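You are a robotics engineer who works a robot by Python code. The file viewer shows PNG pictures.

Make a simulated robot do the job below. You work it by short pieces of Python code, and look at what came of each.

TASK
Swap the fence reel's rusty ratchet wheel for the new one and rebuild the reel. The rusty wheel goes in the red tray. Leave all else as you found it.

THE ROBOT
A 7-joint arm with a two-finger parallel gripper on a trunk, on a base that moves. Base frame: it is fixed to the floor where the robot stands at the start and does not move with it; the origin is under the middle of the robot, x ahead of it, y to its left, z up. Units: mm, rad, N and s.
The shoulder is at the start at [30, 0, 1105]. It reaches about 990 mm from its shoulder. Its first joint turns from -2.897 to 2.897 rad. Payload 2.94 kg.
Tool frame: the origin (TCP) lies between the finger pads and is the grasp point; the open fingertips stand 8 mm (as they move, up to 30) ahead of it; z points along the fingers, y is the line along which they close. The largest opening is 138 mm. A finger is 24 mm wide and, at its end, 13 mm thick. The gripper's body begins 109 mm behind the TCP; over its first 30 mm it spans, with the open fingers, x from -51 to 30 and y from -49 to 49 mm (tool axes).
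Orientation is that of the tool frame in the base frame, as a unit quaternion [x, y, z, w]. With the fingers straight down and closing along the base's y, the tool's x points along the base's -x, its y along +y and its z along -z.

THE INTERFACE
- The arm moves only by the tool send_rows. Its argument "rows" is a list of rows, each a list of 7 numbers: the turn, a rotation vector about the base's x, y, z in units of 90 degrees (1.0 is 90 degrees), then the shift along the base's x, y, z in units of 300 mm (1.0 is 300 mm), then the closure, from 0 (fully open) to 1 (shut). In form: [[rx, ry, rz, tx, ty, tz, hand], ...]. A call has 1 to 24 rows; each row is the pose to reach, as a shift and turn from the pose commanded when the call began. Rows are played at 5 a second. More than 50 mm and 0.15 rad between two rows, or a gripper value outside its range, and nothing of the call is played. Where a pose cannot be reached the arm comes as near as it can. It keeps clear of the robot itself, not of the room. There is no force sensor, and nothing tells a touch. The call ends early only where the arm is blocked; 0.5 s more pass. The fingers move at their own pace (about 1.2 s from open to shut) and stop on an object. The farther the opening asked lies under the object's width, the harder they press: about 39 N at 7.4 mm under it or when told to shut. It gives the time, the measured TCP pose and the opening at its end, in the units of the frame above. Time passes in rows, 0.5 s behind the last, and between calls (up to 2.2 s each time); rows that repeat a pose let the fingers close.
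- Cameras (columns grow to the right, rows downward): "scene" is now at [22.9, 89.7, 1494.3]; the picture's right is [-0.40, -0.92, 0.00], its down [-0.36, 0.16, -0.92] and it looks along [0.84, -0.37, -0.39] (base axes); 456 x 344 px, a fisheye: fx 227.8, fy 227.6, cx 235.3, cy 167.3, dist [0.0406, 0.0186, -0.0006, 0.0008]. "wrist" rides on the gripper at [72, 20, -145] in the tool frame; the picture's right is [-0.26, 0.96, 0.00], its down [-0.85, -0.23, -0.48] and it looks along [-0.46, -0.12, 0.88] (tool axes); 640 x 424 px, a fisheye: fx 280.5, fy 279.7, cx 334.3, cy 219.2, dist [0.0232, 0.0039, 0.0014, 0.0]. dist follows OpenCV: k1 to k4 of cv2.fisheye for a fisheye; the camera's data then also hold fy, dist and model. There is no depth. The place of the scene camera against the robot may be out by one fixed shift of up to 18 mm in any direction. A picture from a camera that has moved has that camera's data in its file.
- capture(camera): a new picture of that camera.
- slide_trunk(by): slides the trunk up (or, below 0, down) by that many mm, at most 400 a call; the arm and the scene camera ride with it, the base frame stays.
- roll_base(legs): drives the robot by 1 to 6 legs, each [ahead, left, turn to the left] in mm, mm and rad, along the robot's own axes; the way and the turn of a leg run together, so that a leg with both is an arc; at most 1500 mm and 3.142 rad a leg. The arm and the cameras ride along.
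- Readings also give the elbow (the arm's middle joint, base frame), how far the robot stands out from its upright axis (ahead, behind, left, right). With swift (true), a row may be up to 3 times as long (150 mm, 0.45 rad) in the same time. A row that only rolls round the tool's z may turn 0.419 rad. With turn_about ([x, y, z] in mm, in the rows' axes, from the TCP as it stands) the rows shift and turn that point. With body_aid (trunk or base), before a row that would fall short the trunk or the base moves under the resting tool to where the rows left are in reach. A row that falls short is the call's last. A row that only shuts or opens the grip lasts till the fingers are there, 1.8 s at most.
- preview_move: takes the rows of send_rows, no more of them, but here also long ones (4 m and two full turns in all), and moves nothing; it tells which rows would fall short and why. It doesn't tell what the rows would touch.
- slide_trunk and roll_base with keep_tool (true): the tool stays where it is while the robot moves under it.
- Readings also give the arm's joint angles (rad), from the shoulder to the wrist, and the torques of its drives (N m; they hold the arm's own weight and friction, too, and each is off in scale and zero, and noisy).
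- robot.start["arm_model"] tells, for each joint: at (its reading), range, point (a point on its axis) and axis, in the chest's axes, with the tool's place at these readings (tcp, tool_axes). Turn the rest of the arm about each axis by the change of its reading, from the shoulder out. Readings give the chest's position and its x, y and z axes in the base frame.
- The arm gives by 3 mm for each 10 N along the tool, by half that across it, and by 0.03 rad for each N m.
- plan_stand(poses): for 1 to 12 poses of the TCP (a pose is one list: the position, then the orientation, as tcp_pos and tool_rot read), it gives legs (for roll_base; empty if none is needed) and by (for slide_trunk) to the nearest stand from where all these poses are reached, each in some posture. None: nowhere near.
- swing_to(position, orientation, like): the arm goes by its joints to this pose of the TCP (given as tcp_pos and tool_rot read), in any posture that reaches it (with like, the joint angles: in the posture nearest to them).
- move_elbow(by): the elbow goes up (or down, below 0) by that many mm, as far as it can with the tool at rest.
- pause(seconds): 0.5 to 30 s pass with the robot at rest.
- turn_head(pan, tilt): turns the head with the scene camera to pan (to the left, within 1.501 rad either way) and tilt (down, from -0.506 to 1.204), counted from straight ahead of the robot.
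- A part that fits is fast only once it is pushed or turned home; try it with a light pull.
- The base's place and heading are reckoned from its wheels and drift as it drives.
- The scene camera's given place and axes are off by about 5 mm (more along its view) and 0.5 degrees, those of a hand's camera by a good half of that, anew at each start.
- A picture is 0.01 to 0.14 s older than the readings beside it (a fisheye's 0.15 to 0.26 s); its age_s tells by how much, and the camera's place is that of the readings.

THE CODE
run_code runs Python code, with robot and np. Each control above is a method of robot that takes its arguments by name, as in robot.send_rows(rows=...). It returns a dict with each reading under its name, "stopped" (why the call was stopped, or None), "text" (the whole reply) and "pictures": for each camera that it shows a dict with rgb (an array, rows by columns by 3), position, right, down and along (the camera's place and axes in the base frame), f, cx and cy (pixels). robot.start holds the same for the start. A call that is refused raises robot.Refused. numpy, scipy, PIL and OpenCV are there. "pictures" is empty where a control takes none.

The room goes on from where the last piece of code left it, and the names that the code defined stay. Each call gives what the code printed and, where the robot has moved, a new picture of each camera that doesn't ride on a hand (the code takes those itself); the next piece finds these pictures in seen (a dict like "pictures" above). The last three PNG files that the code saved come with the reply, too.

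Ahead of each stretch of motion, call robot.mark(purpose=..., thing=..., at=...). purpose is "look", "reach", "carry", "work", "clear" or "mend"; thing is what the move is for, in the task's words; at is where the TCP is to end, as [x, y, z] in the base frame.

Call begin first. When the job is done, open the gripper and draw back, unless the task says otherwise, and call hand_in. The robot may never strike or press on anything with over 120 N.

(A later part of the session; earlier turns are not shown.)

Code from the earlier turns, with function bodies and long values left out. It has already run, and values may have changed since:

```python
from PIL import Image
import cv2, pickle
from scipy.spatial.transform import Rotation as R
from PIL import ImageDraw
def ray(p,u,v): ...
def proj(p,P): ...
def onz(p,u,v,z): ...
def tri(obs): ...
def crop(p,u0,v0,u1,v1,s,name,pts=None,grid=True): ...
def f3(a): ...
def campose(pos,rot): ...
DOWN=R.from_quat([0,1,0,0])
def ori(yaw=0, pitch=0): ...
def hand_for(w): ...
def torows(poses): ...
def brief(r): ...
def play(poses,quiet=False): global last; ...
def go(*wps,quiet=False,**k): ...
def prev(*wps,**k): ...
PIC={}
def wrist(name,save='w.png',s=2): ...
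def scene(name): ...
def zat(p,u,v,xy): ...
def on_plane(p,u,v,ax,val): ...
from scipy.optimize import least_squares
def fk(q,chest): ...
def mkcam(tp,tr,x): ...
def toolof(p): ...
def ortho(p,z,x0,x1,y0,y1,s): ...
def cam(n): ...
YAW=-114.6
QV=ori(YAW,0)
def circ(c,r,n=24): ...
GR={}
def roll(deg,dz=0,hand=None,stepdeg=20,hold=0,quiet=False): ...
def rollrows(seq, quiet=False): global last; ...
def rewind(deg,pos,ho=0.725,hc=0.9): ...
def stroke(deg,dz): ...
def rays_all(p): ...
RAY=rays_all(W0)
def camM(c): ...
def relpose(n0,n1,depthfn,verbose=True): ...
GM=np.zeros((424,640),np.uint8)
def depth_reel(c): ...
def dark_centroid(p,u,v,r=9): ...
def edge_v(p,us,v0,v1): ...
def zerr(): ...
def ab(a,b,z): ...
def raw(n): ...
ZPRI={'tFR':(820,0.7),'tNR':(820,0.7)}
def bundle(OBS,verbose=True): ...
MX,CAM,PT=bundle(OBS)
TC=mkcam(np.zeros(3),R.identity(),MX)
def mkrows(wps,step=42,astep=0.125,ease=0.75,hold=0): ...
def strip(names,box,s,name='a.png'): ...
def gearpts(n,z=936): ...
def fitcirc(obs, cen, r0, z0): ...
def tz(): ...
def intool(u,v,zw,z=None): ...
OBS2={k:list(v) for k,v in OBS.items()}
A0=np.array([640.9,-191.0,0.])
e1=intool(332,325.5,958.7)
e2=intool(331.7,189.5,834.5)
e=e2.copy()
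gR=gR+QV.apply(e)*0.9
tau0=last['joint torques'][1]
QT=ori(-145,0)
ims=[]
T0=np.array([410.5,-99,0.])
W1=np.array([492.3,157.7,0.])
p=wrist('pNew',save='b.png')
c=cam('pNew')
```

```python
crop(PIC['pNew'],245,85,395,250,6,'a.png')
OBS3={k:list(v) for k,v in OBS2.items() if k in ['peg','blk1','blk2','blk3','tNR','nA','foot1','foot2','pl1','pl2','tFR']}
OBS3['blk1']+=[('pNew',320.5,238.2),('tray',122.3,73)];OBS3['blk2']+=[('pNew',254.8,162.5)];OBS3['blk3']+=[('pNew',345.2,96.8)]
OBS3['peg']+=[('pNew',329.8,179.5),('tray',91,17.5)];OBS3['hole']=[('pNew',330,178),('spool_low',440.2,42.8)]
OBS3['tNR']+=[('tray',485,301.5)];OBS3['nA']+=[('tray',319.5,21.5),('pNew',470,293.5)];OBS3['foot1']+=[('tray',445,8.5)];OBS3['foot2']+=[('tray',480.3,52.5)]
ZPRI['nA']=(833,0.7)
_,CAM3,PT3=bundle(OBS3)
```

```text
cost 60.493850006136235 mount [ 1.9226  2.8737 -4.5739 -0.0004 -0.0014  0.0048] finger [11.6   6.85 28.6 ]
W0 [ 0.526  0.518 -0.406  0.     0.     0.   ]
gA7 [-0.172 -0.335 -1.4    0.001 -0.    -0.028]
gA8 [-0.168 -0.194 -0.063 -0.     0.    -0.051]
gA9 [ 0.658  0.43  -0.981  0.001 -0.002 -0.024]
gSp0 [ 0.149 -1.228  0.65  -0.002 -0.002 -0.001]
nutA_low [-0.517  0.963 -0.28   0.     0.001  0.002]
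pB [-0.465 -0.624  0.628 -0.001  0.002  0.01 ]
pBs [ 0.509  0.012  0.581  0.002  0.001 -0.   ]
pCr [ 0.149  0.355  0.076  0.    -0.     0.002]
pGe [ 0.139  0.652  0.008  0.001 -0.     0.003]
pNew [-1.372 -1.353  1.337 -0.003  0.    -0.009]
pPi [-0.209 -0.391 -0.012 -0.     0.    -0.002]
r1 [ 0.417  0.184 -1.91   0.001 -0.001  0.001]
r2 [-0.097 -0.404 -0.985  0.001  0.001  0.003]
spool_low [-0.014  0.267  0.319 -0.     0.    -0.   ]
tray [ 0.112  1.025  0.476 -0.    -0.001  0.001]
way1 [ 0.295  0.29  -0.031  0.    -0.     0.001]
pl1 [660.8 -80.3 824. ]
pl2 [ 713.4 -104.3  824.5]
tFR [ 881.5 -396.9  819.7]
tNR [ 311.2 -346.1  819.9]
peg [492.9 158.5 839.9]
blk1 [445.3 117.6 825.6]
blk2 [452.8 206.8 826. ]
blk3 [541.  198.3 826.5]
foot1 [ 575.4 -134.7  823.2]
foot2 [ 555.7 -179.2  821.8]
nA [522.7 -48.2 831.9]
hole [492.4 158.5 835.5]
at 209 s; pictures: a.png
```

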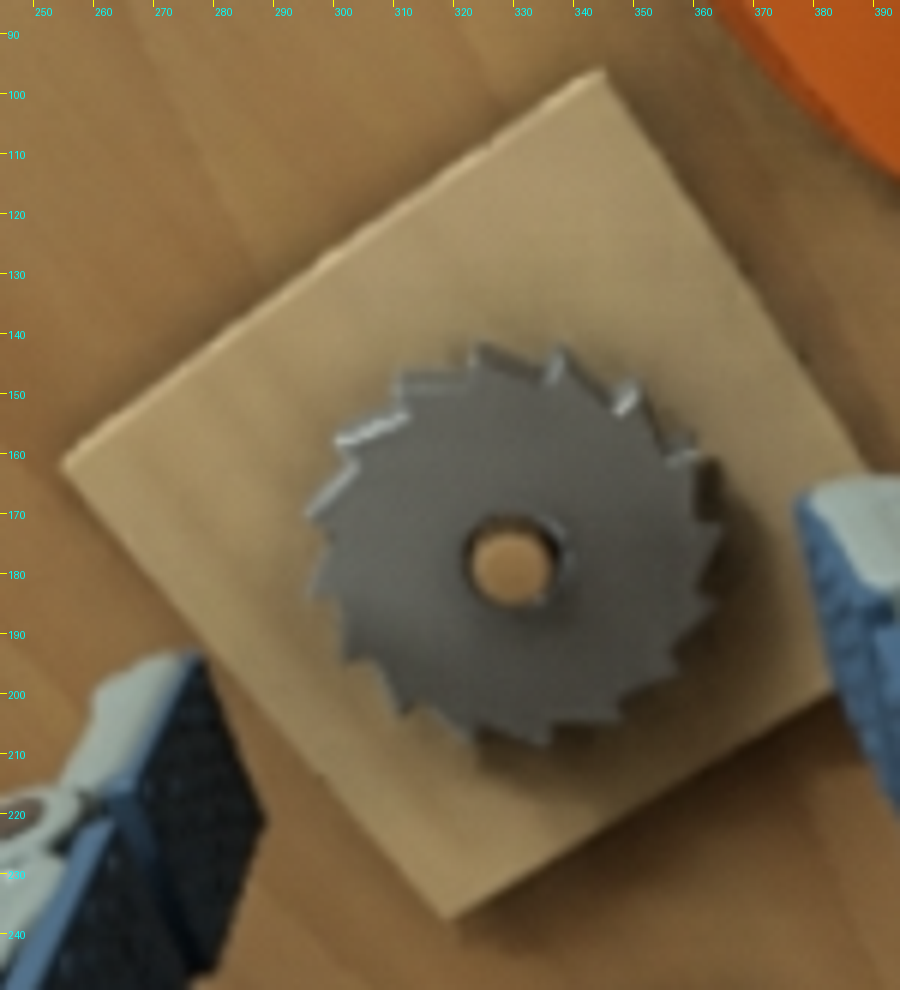

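```python
e=intool(330,178,835,892);print(e.round(1));e[2]=0
gN=W1+QV.apply(e)+[0,0,857.3];print(gN)
go((gN,QV,0.49),step=12,hold=1);print(zerr())
p=wrist('gNew0',save=None)
crop(p,275,140,390,250,8,'a.png',proj(TC,np.vstack([circ([0,0,tz()-835],6.3),circ([0,0,tz()-835],27.7,32)])))
```

```text
[ 2.3 -0.3 57. ]
[492.98613036 159.86782    857.3       ]
t 210.6 tcp [492.9, 159.5, 856.2] err [-0.1 -0.4 -1.1] rerr [-0.006 -0.002  0.002] w 68.6 stop None 
   q [-0.14, 0.646, 0.253, 1.817, -0.239, 0.709, 2.524] tau [0.3, -18.75, 0.79, -5.93, -0.09, -0.09, 0.02] chest [-0.8, -0.6, 1106.6]
-0.2745470800855401
at 211 s; pictures: scene, a.png
```

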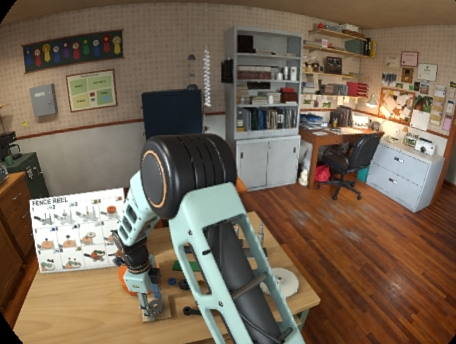

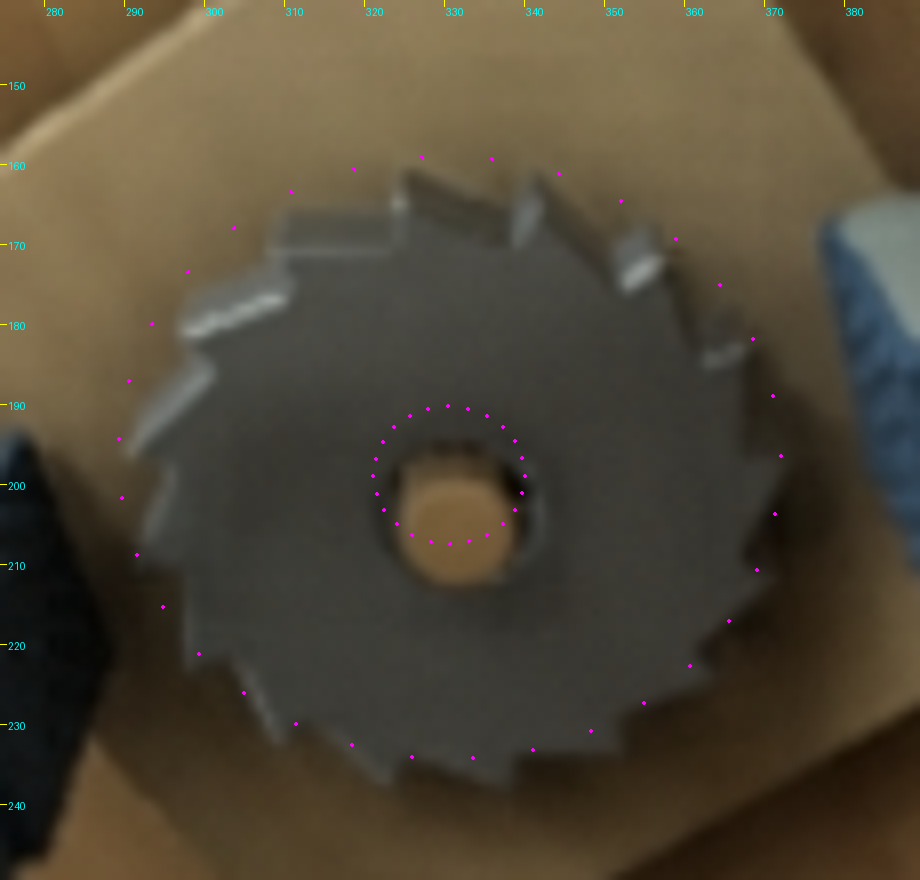

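```python
e=intool(330.8,202.7,835);print(e.round(1));e[2]=0
gN=gN+QV.apply(e)*0.85
play([(gN,QV,0.5),(gN,QV,0.52)],quiet=True)
p=wrist('gNew1',save=None)
play([(gN,QV,0.70)]);tau0=last['joint torques'][1]
p=wrist('gNew',save=None)
robot.mark(purpose='carry',thing='new ratchet wheel',at=(gN+[0,0,25]).tolist())
go((gN+[0,0,25],None,None),step=7);print(zerr(),last['joint torques'][1]-tau0)
p=wrist('gNew2',save=None)
strip(['gNew1','gNew','gNew2'],(275,135,390,245),4)
```

```text
[-2.7 -0.6 22. ]
t 212.1 tcp [490.5, 156.9, 856.7] err [-1.1 -1.1 -0.6] rerr [-0.002 -0.001  0.002] w 52.7 stop None 
   q [-0.134, 0.641, 0.253, 1.826, -0.237, 0.707, 2.519] tau [0.01, -17.31, 1.0, -6.12, -0.03, -0.16, 0.0] chest [-1.0, -0.7, 1106.6]
t 213.2 tcp [491.8, 157.4, 882.2] err [ 0.2 -0.6 -0.1] rerr [-0.003 -0.002  0.002] w 52.7 stop None 
   q [-0.127, 0.592, 0.26, 1.82, -0.216, 0.757, 2.503] tau [0.25, -17.95, 0.99, -7.03, 0.01, 0.09, -0.04] chest [-0.8, -0.6, 1106.5]
0.4276804305641235 -0.6400000000000006
at 213 s; pictures: scene, a.png
```

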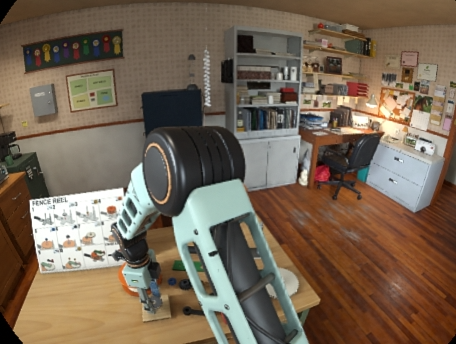

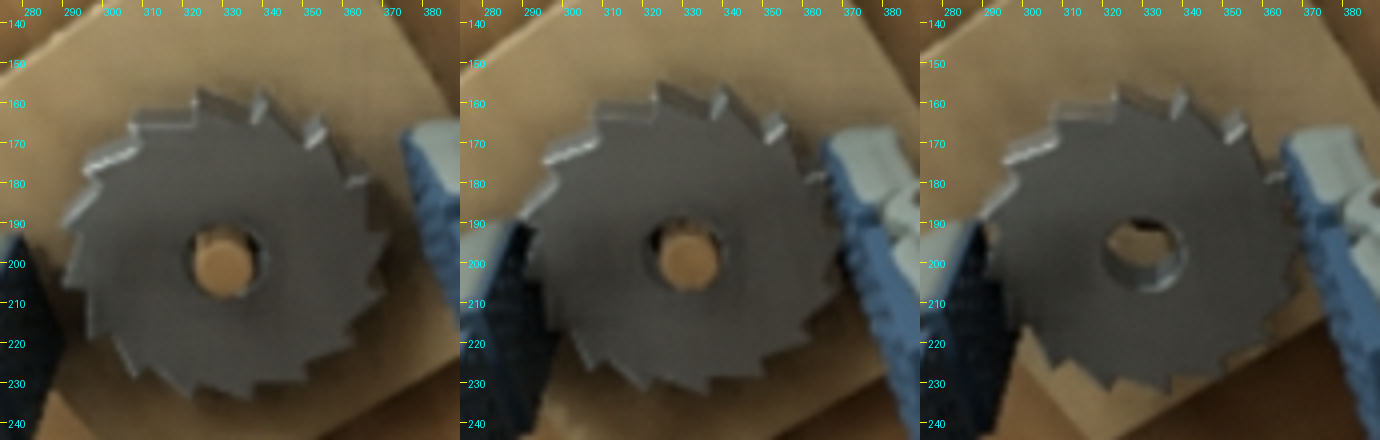

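```python
HO=np.array([1.2,-0.4,0])  # hole in the tool frame
pN=A0-QV.apply(HO)
robot.mark(purpose='carry',thing='new ratchet wheel',at=(pN+[0,0,857]).tolist())
go((gN+[10,-25,85],QV,None),(np.array([585,-60,1005.]),QV,None),(pN+[-6,14,1012],QV,None),(pN+[0,0,997],QV,None),hold=1)
p=wrist('new_up',save=None)
def show(n,box,s,name,pts=None,gain=1.0,cam_=None):
    q=dict(PIC[n]);q['rgb']=np.clip(q['rgb']*gain,0,255).astype(np.uint8);crop(q,*box,s,name,pts)
show('new_up',(295,125,370,220),12,'a.png',proj(cam('new_up'),np.vstack([circ(A0+[0,0,825.5],6,16),circ(A0+[0,0,958.7],3.3,12)])),1.7)
```

```text
t 216.3 tcp [640.4, -193.9, 995.3] err [-0.4 -1.6 -1.7] rerr [-0.003 -0.002  0.002] w 52.7 stop None 
   q [0.396, 0.852, 0.194, 0.967, -0.154, 1.332, 1.766] tau [0.06, -23.51, 0.56, -9.13, -0.04, 0.11, -0.02] chest [-0.5, -0.7, 1106.5]
at 216 s; pictures: scene, a.png
```

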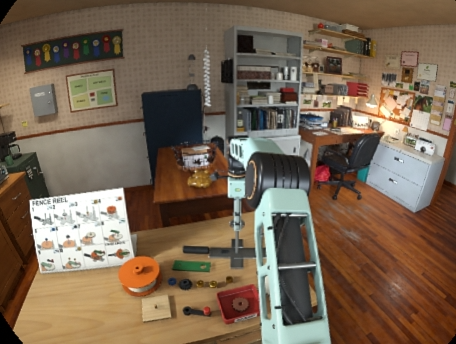

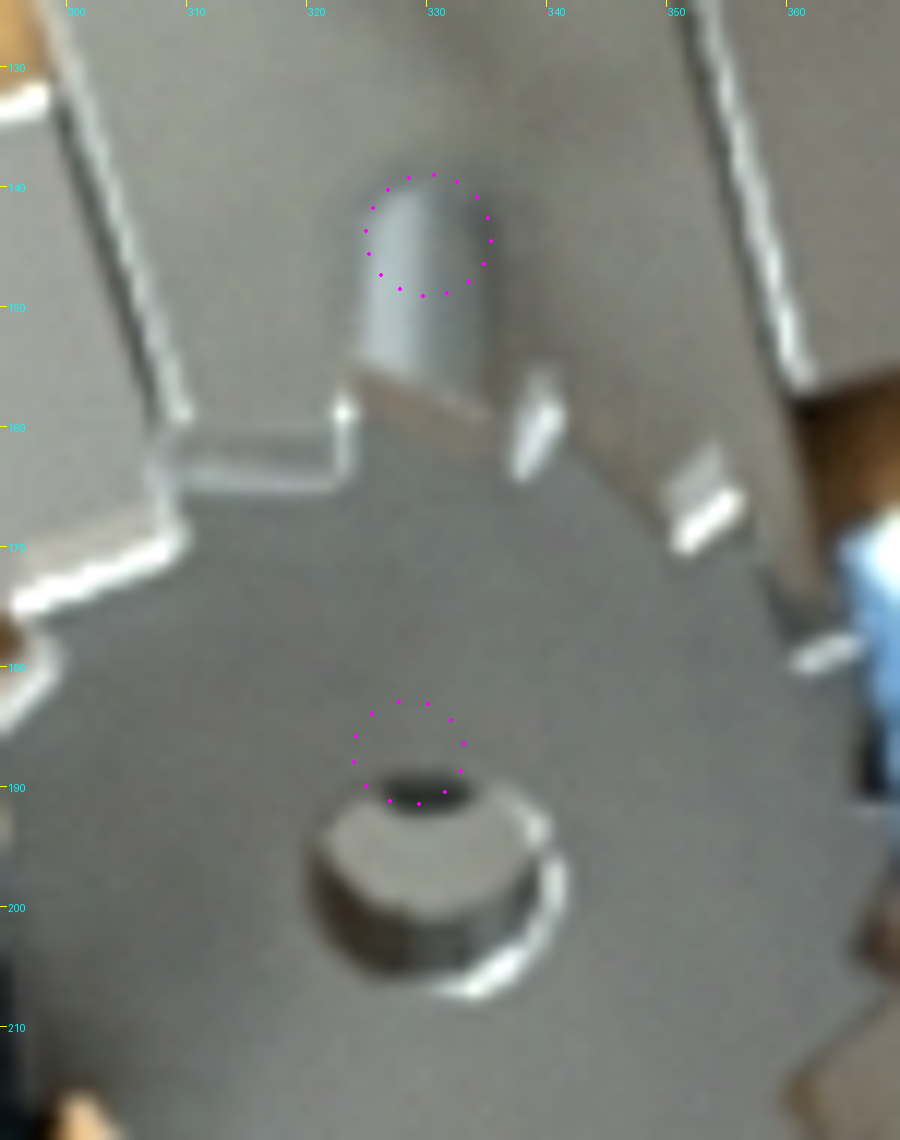

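```python
def at_tool(u,v,zt):
    d=ray(TC,u,v);return TC['position']+d*(zt-TC['position'][2])/d[2]
h=at_tool(329.9,197.4,22);t=intool(329.7,187.7,958.7);print(h.round(1),t.round(1),tz())
e=t-h;e[2]=0;pN=pN+QV.apply(e);print(e.round(2),pN)
go((pN+[0,0,991],None,None),(pN+[0,0,978],None,None),step=5,hold=1);print(zerr())
p=wrist('new_in1',save=None);show('new_in1',(305,170,355,225),16,'a.png',None,1.7)
```

```text
[ 1.3 -0.2 22. ] [ 2.  -0.3 37.6] 996.3060271377079
[ 0.7  -0.17  0.  ] [ 640.90392984 -191.55206554    0.        ]
t 217.5 tcp [641.8, -193.3, 977.1] err [ 0.9 -1.7 -0.9] rerr [-0.003 -0.002  0.002] w 52.7 stop None 
   q [0.394, 0.864, 0.188, 0.997, -0.152, 1.29, 1.77] tau [0.5, -24.23, 0.63, -8.86, -0.02, 0.1, -0.02] chest [-0.7, -0.6, 1106.5]
0.09802750632275092
at 218 s; pictures: scene, a.png
```

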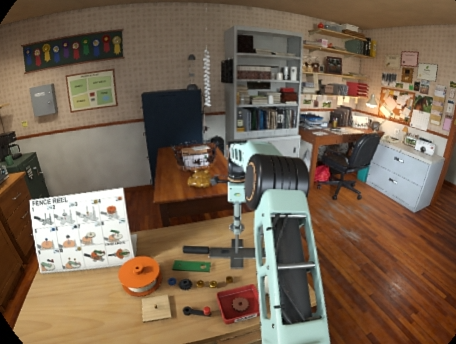

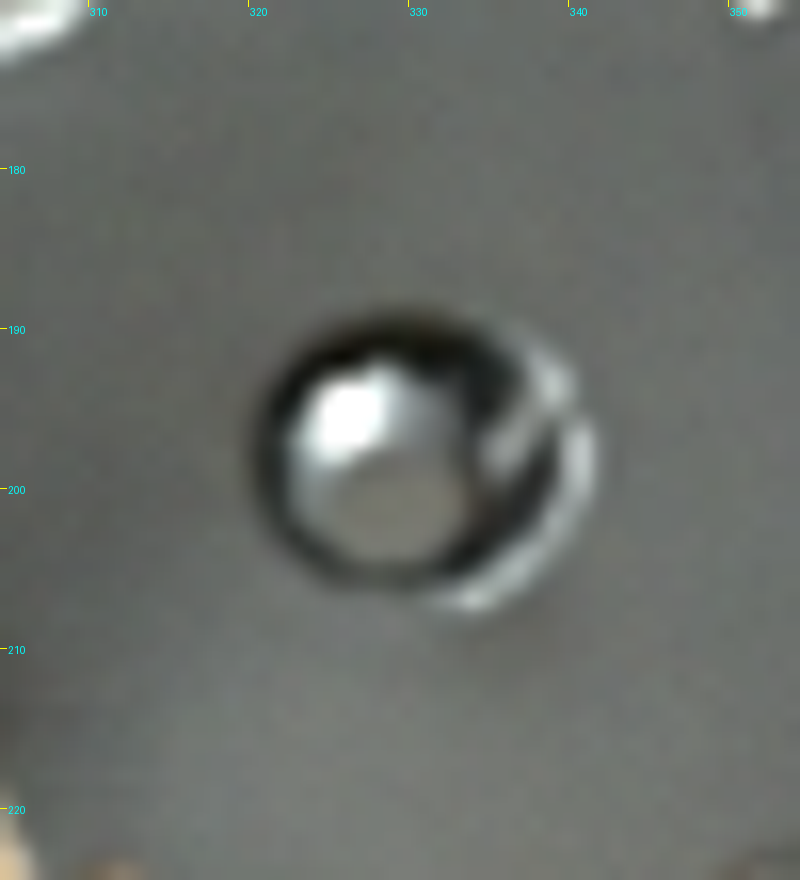

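```python
h=at_tool(330.2,197.6,22);t=intool(328.5,200.7,958.7);print(h.round(1),t.round(1))
e=t-h;e[2]=0;pN=pN+QV.apply(e)*0.85;print(e.round(2),pN)
t0=last['joint torques'][1]
go((pN+[0,0,977],None,None),(pN+[0,0,966],None,None),step=3,ease=0);print(zerr(),last['joint torques'][1]-t0)
p=wrist('new_in2',save=None);show('new_in2',(305,170,355,225),16,'a.png',None,1.7)
```

```text
[ 1.1  0.  22. ] [ 0.3 -1.3 19.4]
[-0.75 -1.34  0.  ] [ 639.6058657  -191.65640029    0.        ]
t 218.8 tcp [640.3, -193.7, 967.6] err [ 0.7 -2.   1.6] rerr [-0.003 -0.002  0.002] w 52.7 stop None 
   q [0.414, 0.867, 0.222, 1.023, -0.182, 1.264, 1.784] tau [-0.3, -21.13, 0.54, -7.0, 0.05, 0.37, 0.05] chest [-0.1, 0.0, 1103.5]
1.290181235453474 3.1000000000000014
at 219 s; pictures: scene, a.png
```

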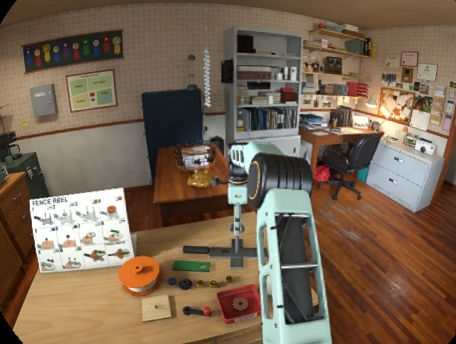

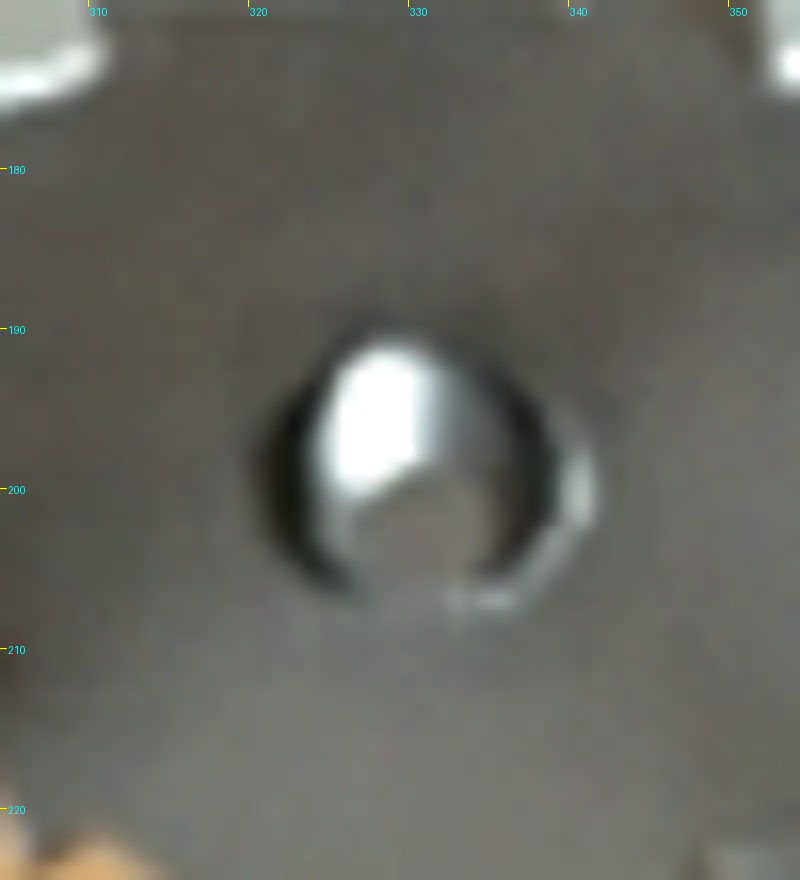

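```python
ims=[]
for n in ['new_in1','new_in2']:
    show(n,(280,135,385,245),7,'a.png',None,1.5);ims.append(np.array(Image.open('a.png')))
Image.fromarray(np.hstack(ims)).save('a.png')
def depth_frame(c):
    D=RAY@camM(c).T;Z=np.full((424,640),np.nan)
    def hit(z): return c['position']+D*((z-c['position'][2])/np.minimum(D[...,2:],-1e-3))
    H=hit(820);Z[(H[...,0]>480)&(H[...,0]<870)&(H[...,1]>-380)&(H[...,1]<100)]=822
    Z[GM>0]=np.nan;Z[135:245,280:385]=np.nan;return Z
p=wrist('new_in2b',save='b.png')
relpose('new_in1','new_in2',depth_frame);relpose('new_up','new_in1',depth_frame);print(last['text'])
```

```text
new_in1 new_in2 n 149 dTCP [-2.11  0.95 -3.09] drot [-0.0116 -0.0113  0.0027] med 0.21
new_up new_in1 n 134 dTCP [ -1.47   1.97 -15.76] drot [-0.0079 -0.0184  0.0026] med 0.56
time_s: 218.8
tcp_pos: [640.3, -193.7, 967.6]
tool_rot: [0.841, 0.541, 0.0, 0.002]
grip_width: 52.7
joint angles: [0.414, 0.867, 0.222, 1.023, -0.182, 1.264, 1.784]
joint torques: [-0.3, -21.13, 0.54, -7.0, 0.05, 0.37, 0.05]
elbow: [301.3, -114.4, 1311.7]
joints allow a turn about the tool's z of: [1.396, -5.061]
trunk travel left (down, up): [-325.0, 129.0]
robot x, y, heading: [1.4, 1.1, -0.001]
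stands out: [710.0, 283.0, 283.0, 283.0]
chest position: [-0.1, 0.0, 1103.5]
chest axes: [[1.0, 0.0, 0.0], [0.0, 1.0, -0.0001], [0.0, 0.0001, 1.0]]
head pan, tilt: [-0.415, 0.401]
at 219 s; pictures: a.png, b.png
```

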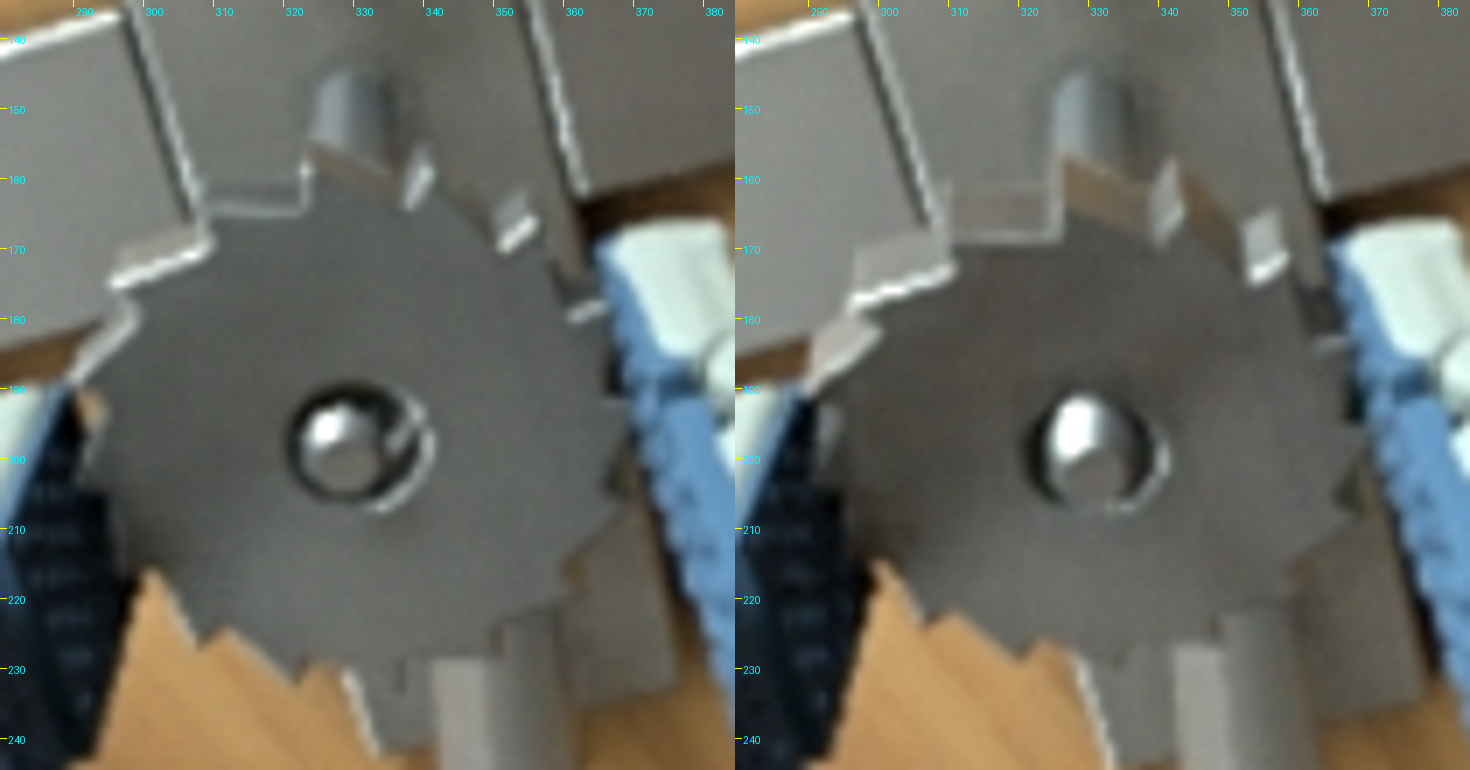

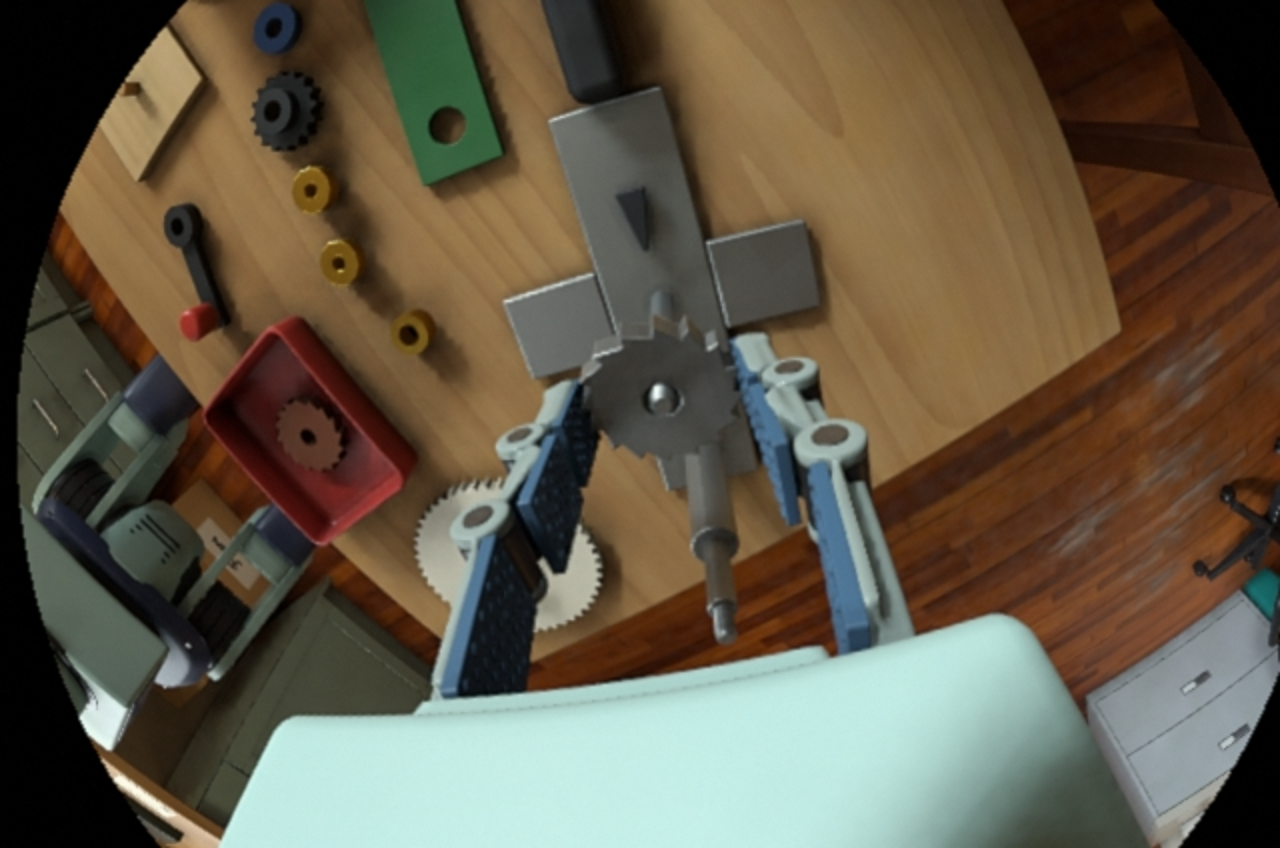

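```python
def patch(c,P,half=9,s=2.5):
    xs=np.arange(-half,half+1e-6,1/s);Y,X=np.meshgrid(xs,xs)
    uv=proj(c,np.c_[P[0]+X.ravel(),P[1]+Y.ravel(),np.full(X.size,P[2])]).reshape(X.shape+(2,)).astype(np.float32)
    return cv2.remap(c['rgb'].astype(np.float32),uv[...,0],uv[...,1],cv2.INTER_CUBIC),uv
def locate(cref,c,P,half=8,srch=6,s=2.5):
    a,ua=patch(cref,P,half,s);b,ub=patch(c,P,half+srch,s)
    for uv in (ua,ub):
        if uv.min()<1 or uv[...,1].max()>422 or uv[...,0].max()>638: return None
    if GM[ua[...,1].astype(int),ua[...,0].astype(int)].any() or GM[ub[...,1].astype(int),ub[...,0].astype(int)].mean()>0.1: return None
    m=cv2.matchTemplate(b,a,cv2.TM_CCOEFF_NORMED);i,j=np.unravel_index(m.argmax(),m.shape)
    if m.max()<0.85 or min(i,j)==0 or max(i,j)==len(m)-1: return None
    w=m[i-1:i+2,j-1:j+2];g=np.array([w[2,1]-w[0,1],w[1,2]-w[1,0]])/2
    Hh=np.array([[w[2,1]-2*w[1,1]+w[0,1],(w[2,2]-w[2,0]-w[0,2]+w[0,0])/4],[0,w[1,2]-2*w[1,1]+w[1,0]]]);Hh[1,0]=Hh[0,1]
    d=np.clip(-np.linalg.solve(Hh,g),-1,1);o=(np.array([i,j])+d-(len(m)-1)/2)/s
    return proj(c,[P[0]+o[0],P[1]+o[1],P[2]])
def pnp(n,ref,LM,verbose=True,rs=0.01):
    cref=cam(ref) if isinstance(ref,str) else ref;tp,tr=toolof(PIC[n]);d=np.zeros(6)
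    for it in range(2):
        c=mkcam(tp+d[:3],R.from_rotvec(d[3:]/300)*tr,MX);c['rgb']=PIC[n]['rgb']
        ob=[(P,locate(cref,c,P)) for P in LM];ob=[o for o in ob if o[1] is not None]
        X=np.array([o[0] for o in ob]);q=np.array([o[1] for o in ob])
        f=lambda d:np.r_[(proj(mkcam(tp+d[:3],R.from_rotvec(d[3:]/300)*tr,MX),X)-q).ravel()/0.25,d[3:]/300/rs]
        s=least_squares(f,d,loss='soft_l1');d=s.x
    c=mkcam(tp+d[:3],R.from_rotvec(d[3:]/300)*tr,MX);c['rgb']=PIC[n]['rgb'];c['tp']=tp+d[:3];c['tr']=R.from_rotvec(d[3:]/300)*tr
    if verbose: print(n,'n',len(X),'TCP',c['tp'].round(1),'vs read',d[:3].round(1),'tilt',(c['tr']*DOWN.inv()).apply([0,0,1])[:2].round(4),'med',(np.median(abs(s.fun))*.25).round(2))
    return c
cr=cam('pBs')
LM=[onz(cr,u,v,z) for u,v,z in [(277.3,61.5,824.5),(331.7,45.3,824.5),(255.2,150,824),(354.6,121.8,825),(403.5,110.5,824),(411,152.5,824),(268.5,188,824),(298.5,137,824),(561.5,165,820),(309,98.5,832),(322.5,95,832),(215.5,92.5,825),(254,77.5,825),(226.5,64,825),(173,131.5,833),(159,96,833),(141.5,56,839),(141,14.5,828),(150,159,848),(106,205,848),(163,268,848),(94.5,113,833),(75,90.5,826),(335,244,824.5)]]
for n in ['pBs','rusty_up','new_up','new_in1','new_in2','gRu','gBs']: pnp(n,'pBs',LM)
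```

```text
pBs n 21 TCP [ 640.2 -191.5  974.2] vs read [0.3 0.7 0.6] tilt [ 0.002  -0.0054] med 0.0
rusty_up n 22 TCP [ 642.3 -188.4 1001.8] vs read [-0.7  1.1 -0.9] tilt [-0.0055 -0.0011] med 0.05
new_up n 21 TCP [ 640.5 -192.2  996.6] vs read [0.1 1.7 1.3] tilt [-0.0047  0.0025] med 0.05
new_in1 n 21 TCP [ 641.8 -191.7  978.1] vs read [-0.   1.6  1. ] tilt [-0.0025  0.0023] med 0.06
new_in2 n 21 TCP [ 639.4 -192.3  971.6] vs read [-0.9  1.4  4. ] tilt [-0.0092  0.0029] med 0.05
gRu n 14 TCP [ 641.5 -189.9  857.3] vs read [-0.7  1.1  1.2] tilt [-0.0079 -0.0035] med 0.14
gBs n 15 TCP [ 641.1 -191.1  868.5] vs read [0.8 1.4 1. ] tilt [-0.0045 -0.0062] med 0.14
at 219 s; pictures: none, as the robot has not moved
```

```python
p1=[(309,170.3),(322.8,165),(337.7,164),(351.3,170),(360.8,180),(295.5,175),(307.5,227),(322,232.3),(350.3,228.5),(362,221),(330.2,197.6)]
p2=[(310.5,173),(325.2,169),(339.8,169.5),(353.3,175),(362.3,184),(296.5,178),(306.8,224.3),(320.5,229),(349.3,226.3),(361,221.5),(330.2,199.1)]
X=np.array([at_tool(u,v,22) for u,v in p1]);c0=X[-1].copy()
s=least_squares(lambda d:np.r_[(proj(TC,R.from_rotvec(d[3:]).apply(X-c0)+c0+d[:3])-np.array(p2)).ravel(),d[2]/3],np.zeros(6))
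print('top centre',(c0+s.x[:3]).round(1),'rot deg',np.degrees(s.x[3:]).round(1),s.fun.round(1))
axis=R.from_rotvec(s.x[3:]).apply([0,0,1]);print('axis',axis.round(3),'bottom centre',(c0+s.x[:3]+9*axis).round(1))
show('new_in2',(280,145,385,245),9,'a.png',proj(TC,R.from_rotvec(s.x[3:]).apply(X-c0)+c0+s.x[:3]),1.5)
```

```text
top centre [ 0.   0.  21.7] rot deg [-2.4 10.7  2.6] [-0.1  0.6 -0.5  0.2  0.2 -0.6  0.1 -0.   0.   0.5 -0.  -0.6  0.1 -0.1
  0.4  0.2 -0.5  0.5 -0.3 -0.7  0.4  0.1 -0.1]
axis [0.185 0.046 0.982] bottom centre [ 1.7  0.4 30.5]
at 219 s; pictures: a.png
```

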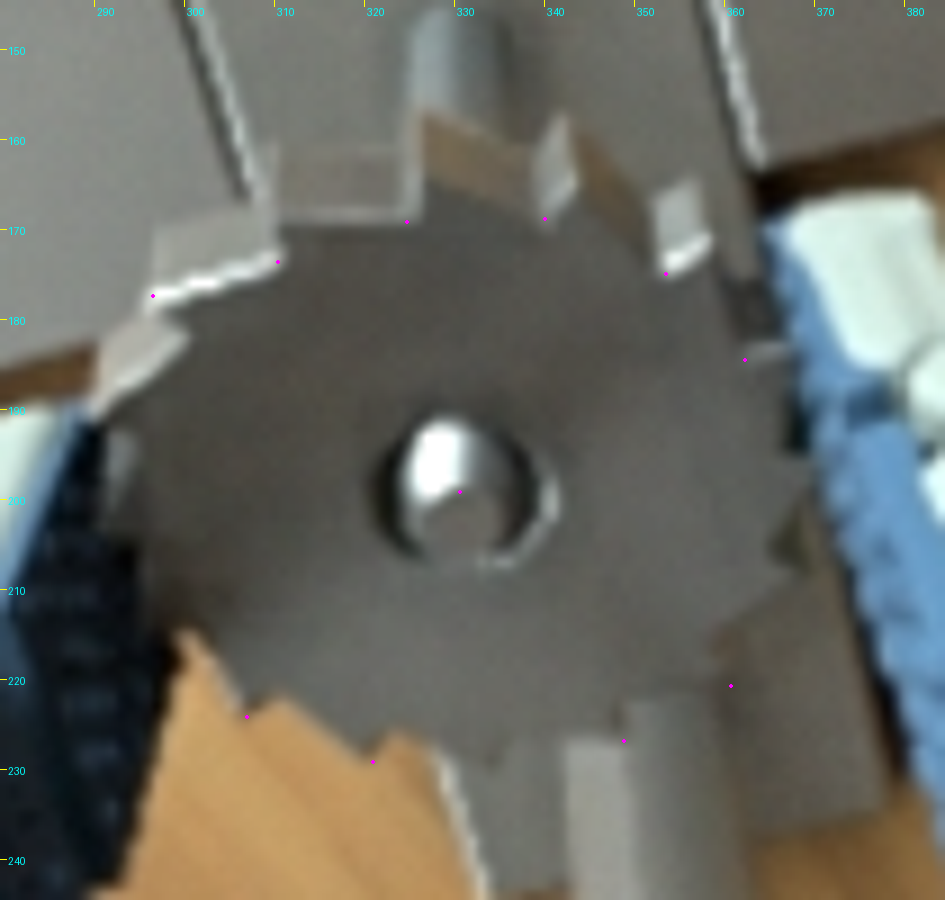

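```python
piv=np.array([1.7,0.4,30.5])
Pw=np.array([639.6,-191.66,971.0])+QV.apply(piv)
def lean(pitch,zb,dxy=(0,0)):
    q=ori(YAW,pitch);return (np.array([Pw[0]+dxy[0],Pw[1]+dxy[1],zb])-q.apply(piv),q,0.70)
print(Pw,ori(YAW,10).inv().apply([0,0,-1]).round(3))
robot.mark(purpose='mend',thing='new ratchet wheel',at=lean(10,Pw[2])[0].tolist())
play([lean(0,Pw[2]),lean(2,Pw[2]),lean(4.5,Pw[2]),lean(7,Pw[2]),lean(9,Pw[2]),lean(10,Pw[2]),lean(10,Pw[2])]);print(zerr())
p=wrist('new_in3',save=None);c=pnp('new_in3','pBs',LM)
print('post in tool',c['tr'].inv().apply(np.array([640.9,-190.8,943])-c['tp']).round(1))
ims=[]
for n in ['new_in2','new_in3']:
    show(n,(280,135,385,245),7,'a.png',None,1.5);ims.append(np.array(Image.open('a.png')))
Image.fromarray(np.hstack(ims)).save('a.png')
```

```text
[ 640.67137179 -190.28081093  940.5       ] [0.174 0.    0.985]
t 220.5 tcp [642.2, -187.3, 970.8] err [ 0.4 -0.5 -0. ] rerr [ 0.    -0.003  0.002] w 52.7 stop None 
   q [0.291, 0.894, 0.141, 0.965, -0.288, 1.333, 1.873] tau [-0.59, -23.54, 0.03, -8.87, -0.31, 0.17, 0.04] chest [-0.1, -0.1, 1103.6]
-0.3364504584386623
new_in3 n 21 TCP [ 642.2 -187.2  971. ] vs read [-0.   0.1  0.2] tilt [0.0675 0.1575] med 0.1
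post in tool [ 1.1  0.2 28.2]
at 221 s; pictures: scene, a.png
```

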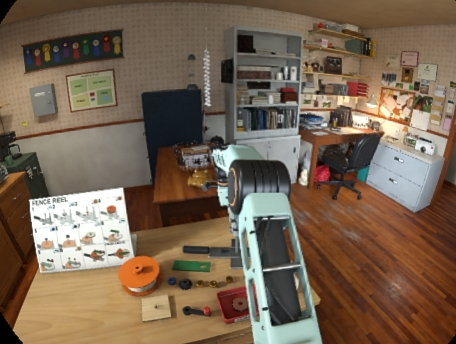

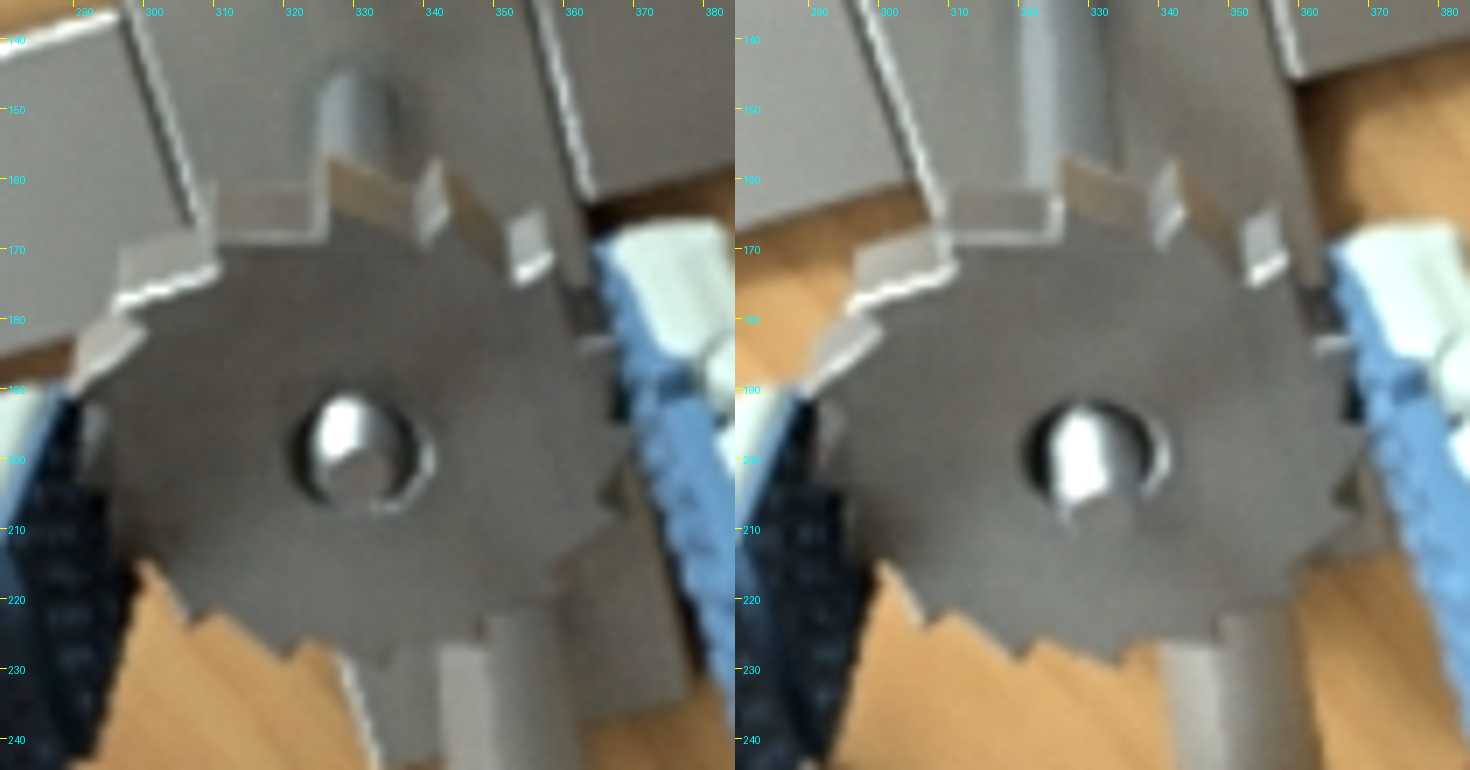

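```python
robot.mark(purpose='carry',thing='new ratchet wheel',at=lean(10,825.5)[0].tolist())
t0=last['joint torques'][1]
play([lean(10,Pw[2]-1.5),lean(10,Pw[2]-3),lean(10,Pw[2]-4),lean(10,Pw[2]-4)]);print(zerr(),last['joint torques'][1]-t0)
p=wrist('new_in4',save=None);c=pnp('new_in4','pBs',LM)
print('post in tool',c['tr'].inv().apply(np.array([640.9,-190.8,943])-c['tp']).round(1))
ims=[]
for n in ['new_in3','new_in4']:
    show(n,(280,135,385,245),7,'a.png',None,1.5);ims.append(np.array(Image.open('a.png')))
Image.fromarray(np.hstack(ims)).save('a.png')
```

```text
t 221.6 tcp [641.8, -188.4, 967.8] err [-0.  -1.6  1. ] rerr [-0.001 -0.006  0.002] w 52.7 stop None 
   q [0.291, 0.894, 0.14, 0.976, -0.288, 1.321, 1.874] tau [-0.08, -23.3, 0.19, -8.23, -0.2, 0.6, 0.0] chest [0.1, -0.1, 1103.6]
0.2515327924493249 0.23999999999999844
new_in4 n 21 TCP [ 642.2 -187.2  967.4] vs read [ 0.4  1.2 -0.4] tilt [0.0664 0.1586] med 0.11
post in tool [ 0.4  0.2 24.7]
at 222 s; pictures: scene, a.png
```

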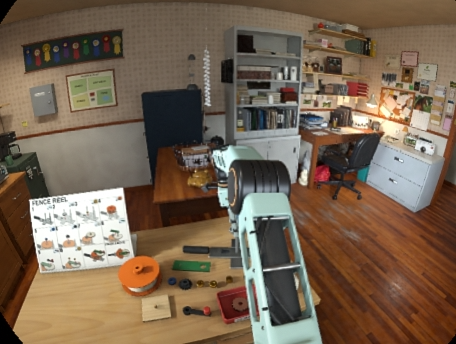

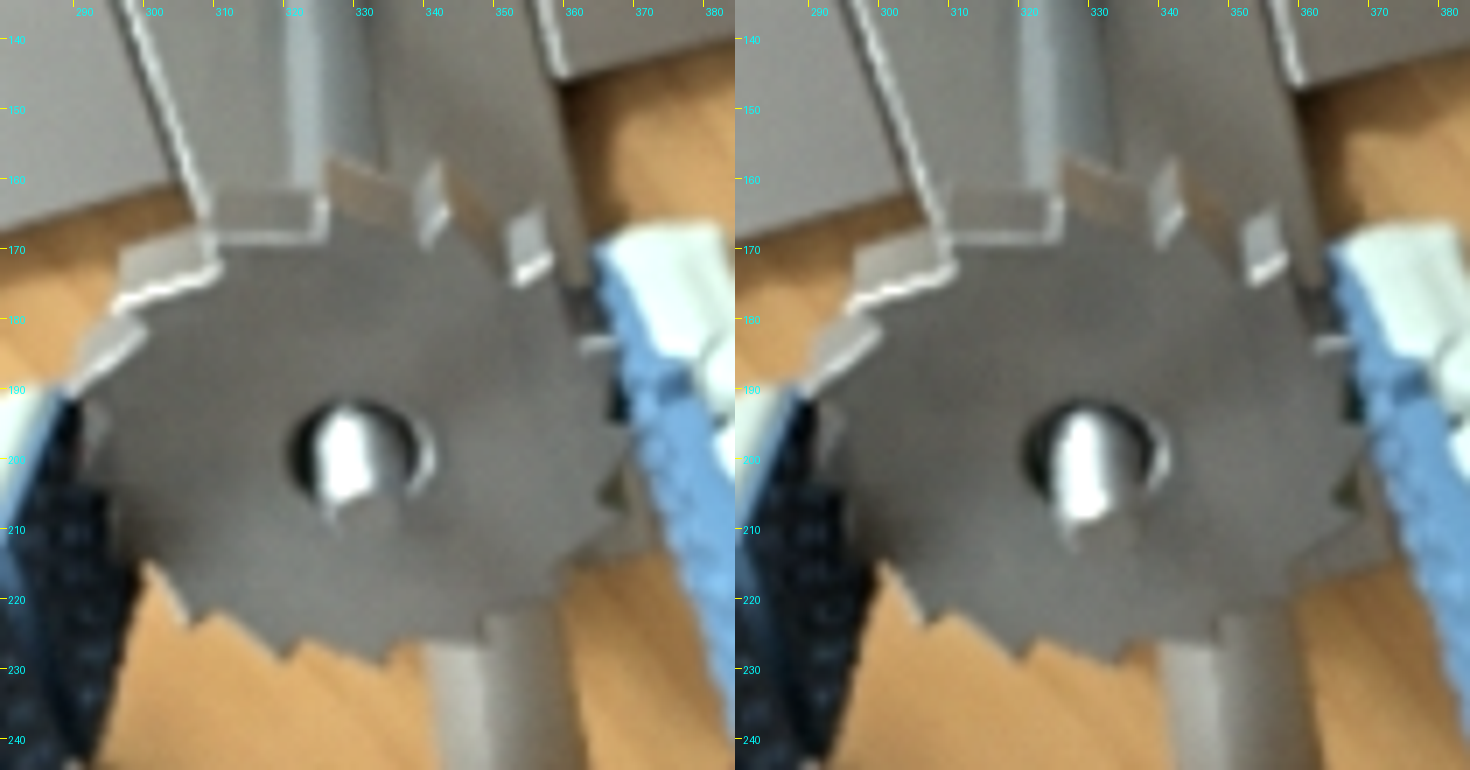

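```python
go(lean(10,920),step=6,ease=0);print(zerr(),last['joint torques'][1]-t0)
assert zerr()<2.2
go(lean(10,833),step=14,hold=1);print(zerr(),last['joint torques'][1]-t0)
p=wrist('new_in5',save='b.png');c=pnp('new_in5','pBs',LM)
print('wheel bottom',(c['tp']+c['tr'].apply(piv)).round(1))
show('new_in5',(275,125,390,245),7,'a.png',None,1.5)
```

```text
t 222.4 tcp [641.4, -187.4, 948.1] err [-0.4 -0.6 -2.2] rerr [-0.003 -0.003  0.002] w 52.7 stop None 
   q [0.288, 0.913, 0.134, 0.991, -0.29, 1.292, 1.883] tau [-1.11, -24.34, 0.86, -8.66, 0.12, 0.09, -0.01] chest [0.0, -0.2, 1103.6]
-1.806553530296469 -0.8000000000000007
t 224.1 tcp [641.5, -188.4, 863.0] err [-0.3 -1.6 -0.3] rerr [-0.002 -0.004  0.002] w 52.7 stop None 
   q [0.278, 1.011, 0.105, 1.056, -0.29, 1.127, 1.909] tau [-0.28, -25.29, 0.4, -8.0, -0.11, -0.03, -0.02] chest [0.0, -0.1, 1103.6]
-0.35094461960125045 -1.75
new_in5 n 15 TCP [ 641.8 -187.   866.2] vs read [0.3 1.4 3.2] tilt [0.0635 0.156 ] med 0.17
wheel bottom [ 640.9 -190.4  835.8]
at 224 s; pictures: scene, b.png, a.png
```

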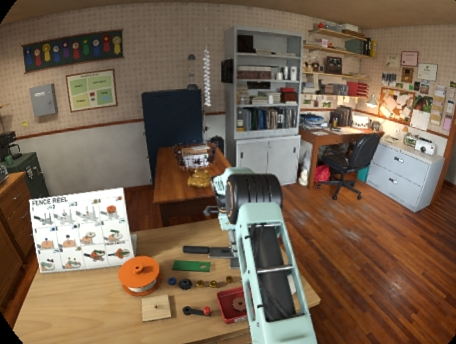

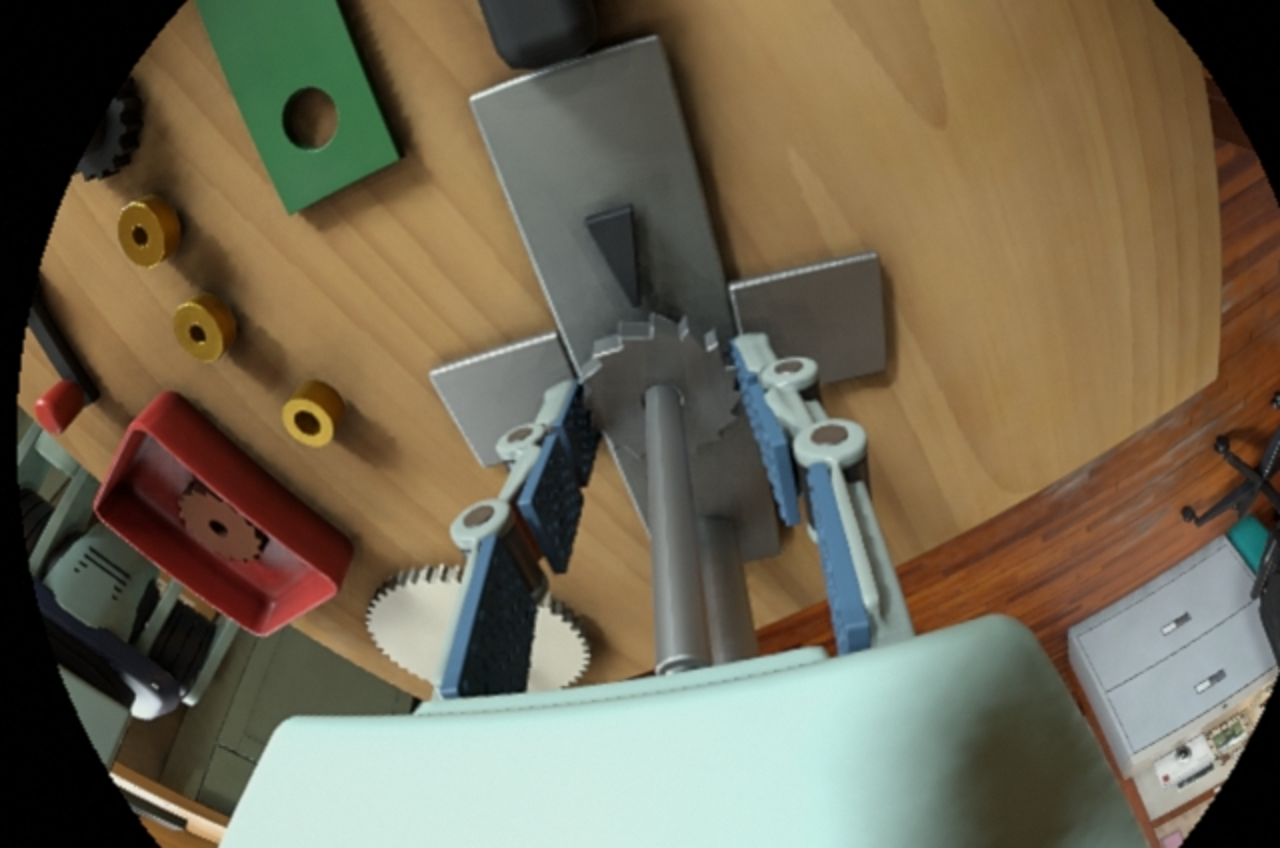

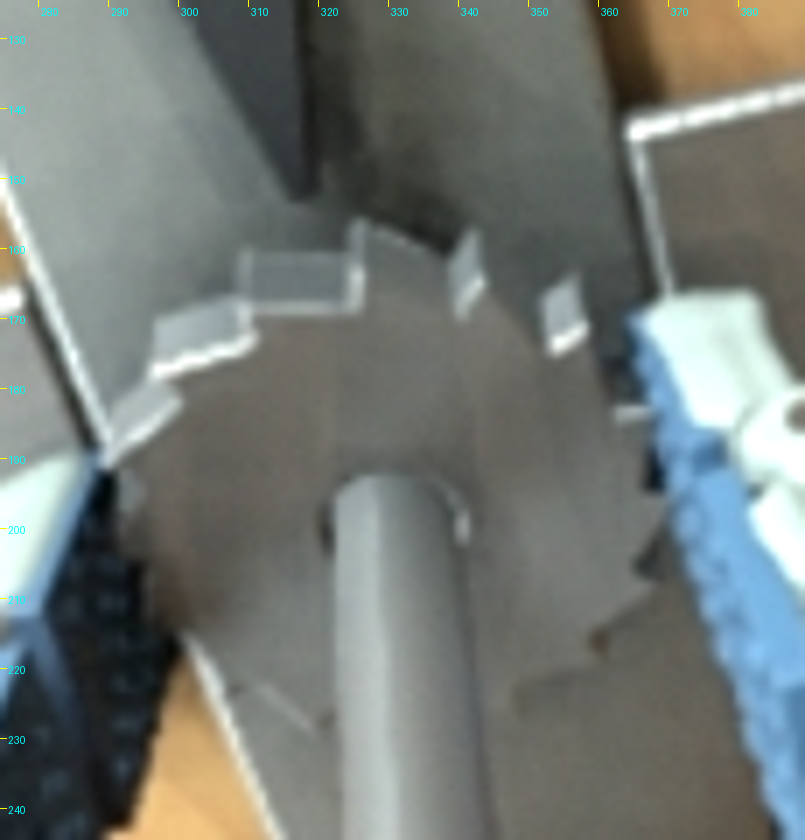

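```python
t0=last['joint torques'][1]
go(lean(10,823.5),step=4,hold=1);print(zerr(),last['joint torques'][1]-t0)
p=wrist('new_in6',save=None);c=pnp('new_in6','gRu',LM)
print('wheel bottom',(c['tp']+c['tr'].apply(piv)).round(1))
robot.mark(purpose='clear',thing='new ratchet wheel',at=lean(10,826)[0].tolist())
pp,qq,_=lean(10,824.5);play([(pp,qq,0.51)])
p=wrist('new_rel',save=None)
ims=[]
for n in ['new_in6','new_rel']:
    show(n,(275,130,390,245),6,'a.png',None,1.5);ims.append(np.array(Image.open('a.png')))
Image.fromarray(np.hstack(ims)).save('a.png')
```

```text
t 225.2 tcp [642.0, -188.0, 857.2] err [ 0.2 -1.2  3.4] rerr [-0.001 -0.001  0.002] w 52.7 stop None 
   q [0.276, 1.025, 0.103, 1.049, -0.288, 1.122, 1.909] tau [-0.91, -21.23, 0.81, -7.03, 0.24, -0.48, 0.02] chest [0.3, -0.5, 1104.5]
3.246378609980411 4.059999999999999
new_in6 n 14 TCP [ 642.6 -188.4  857. ] vs read [ 0.6 -0.4 -0.2] tilt [0.0688 0.1556] med 0.17
wheel bottom [ 641.6 -191.8  826.7]
t 226.0 tcp [641.9, -187.7, 855.1] err [ 0.1 -0.9  0.3] rerr [-0.002 -0.004  0.002] w 67.7 stop None 
   q [0.276, 1.025, 0.101, 1.052, -0.288, 1.117, 1.911] tau [-0.16, -22.79, 0.11, -6.62, -0.11, -0.04, 0.02] chest [0.7, -0.5, 1104.4]
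at 226 s; pictures: scene, a.png
```

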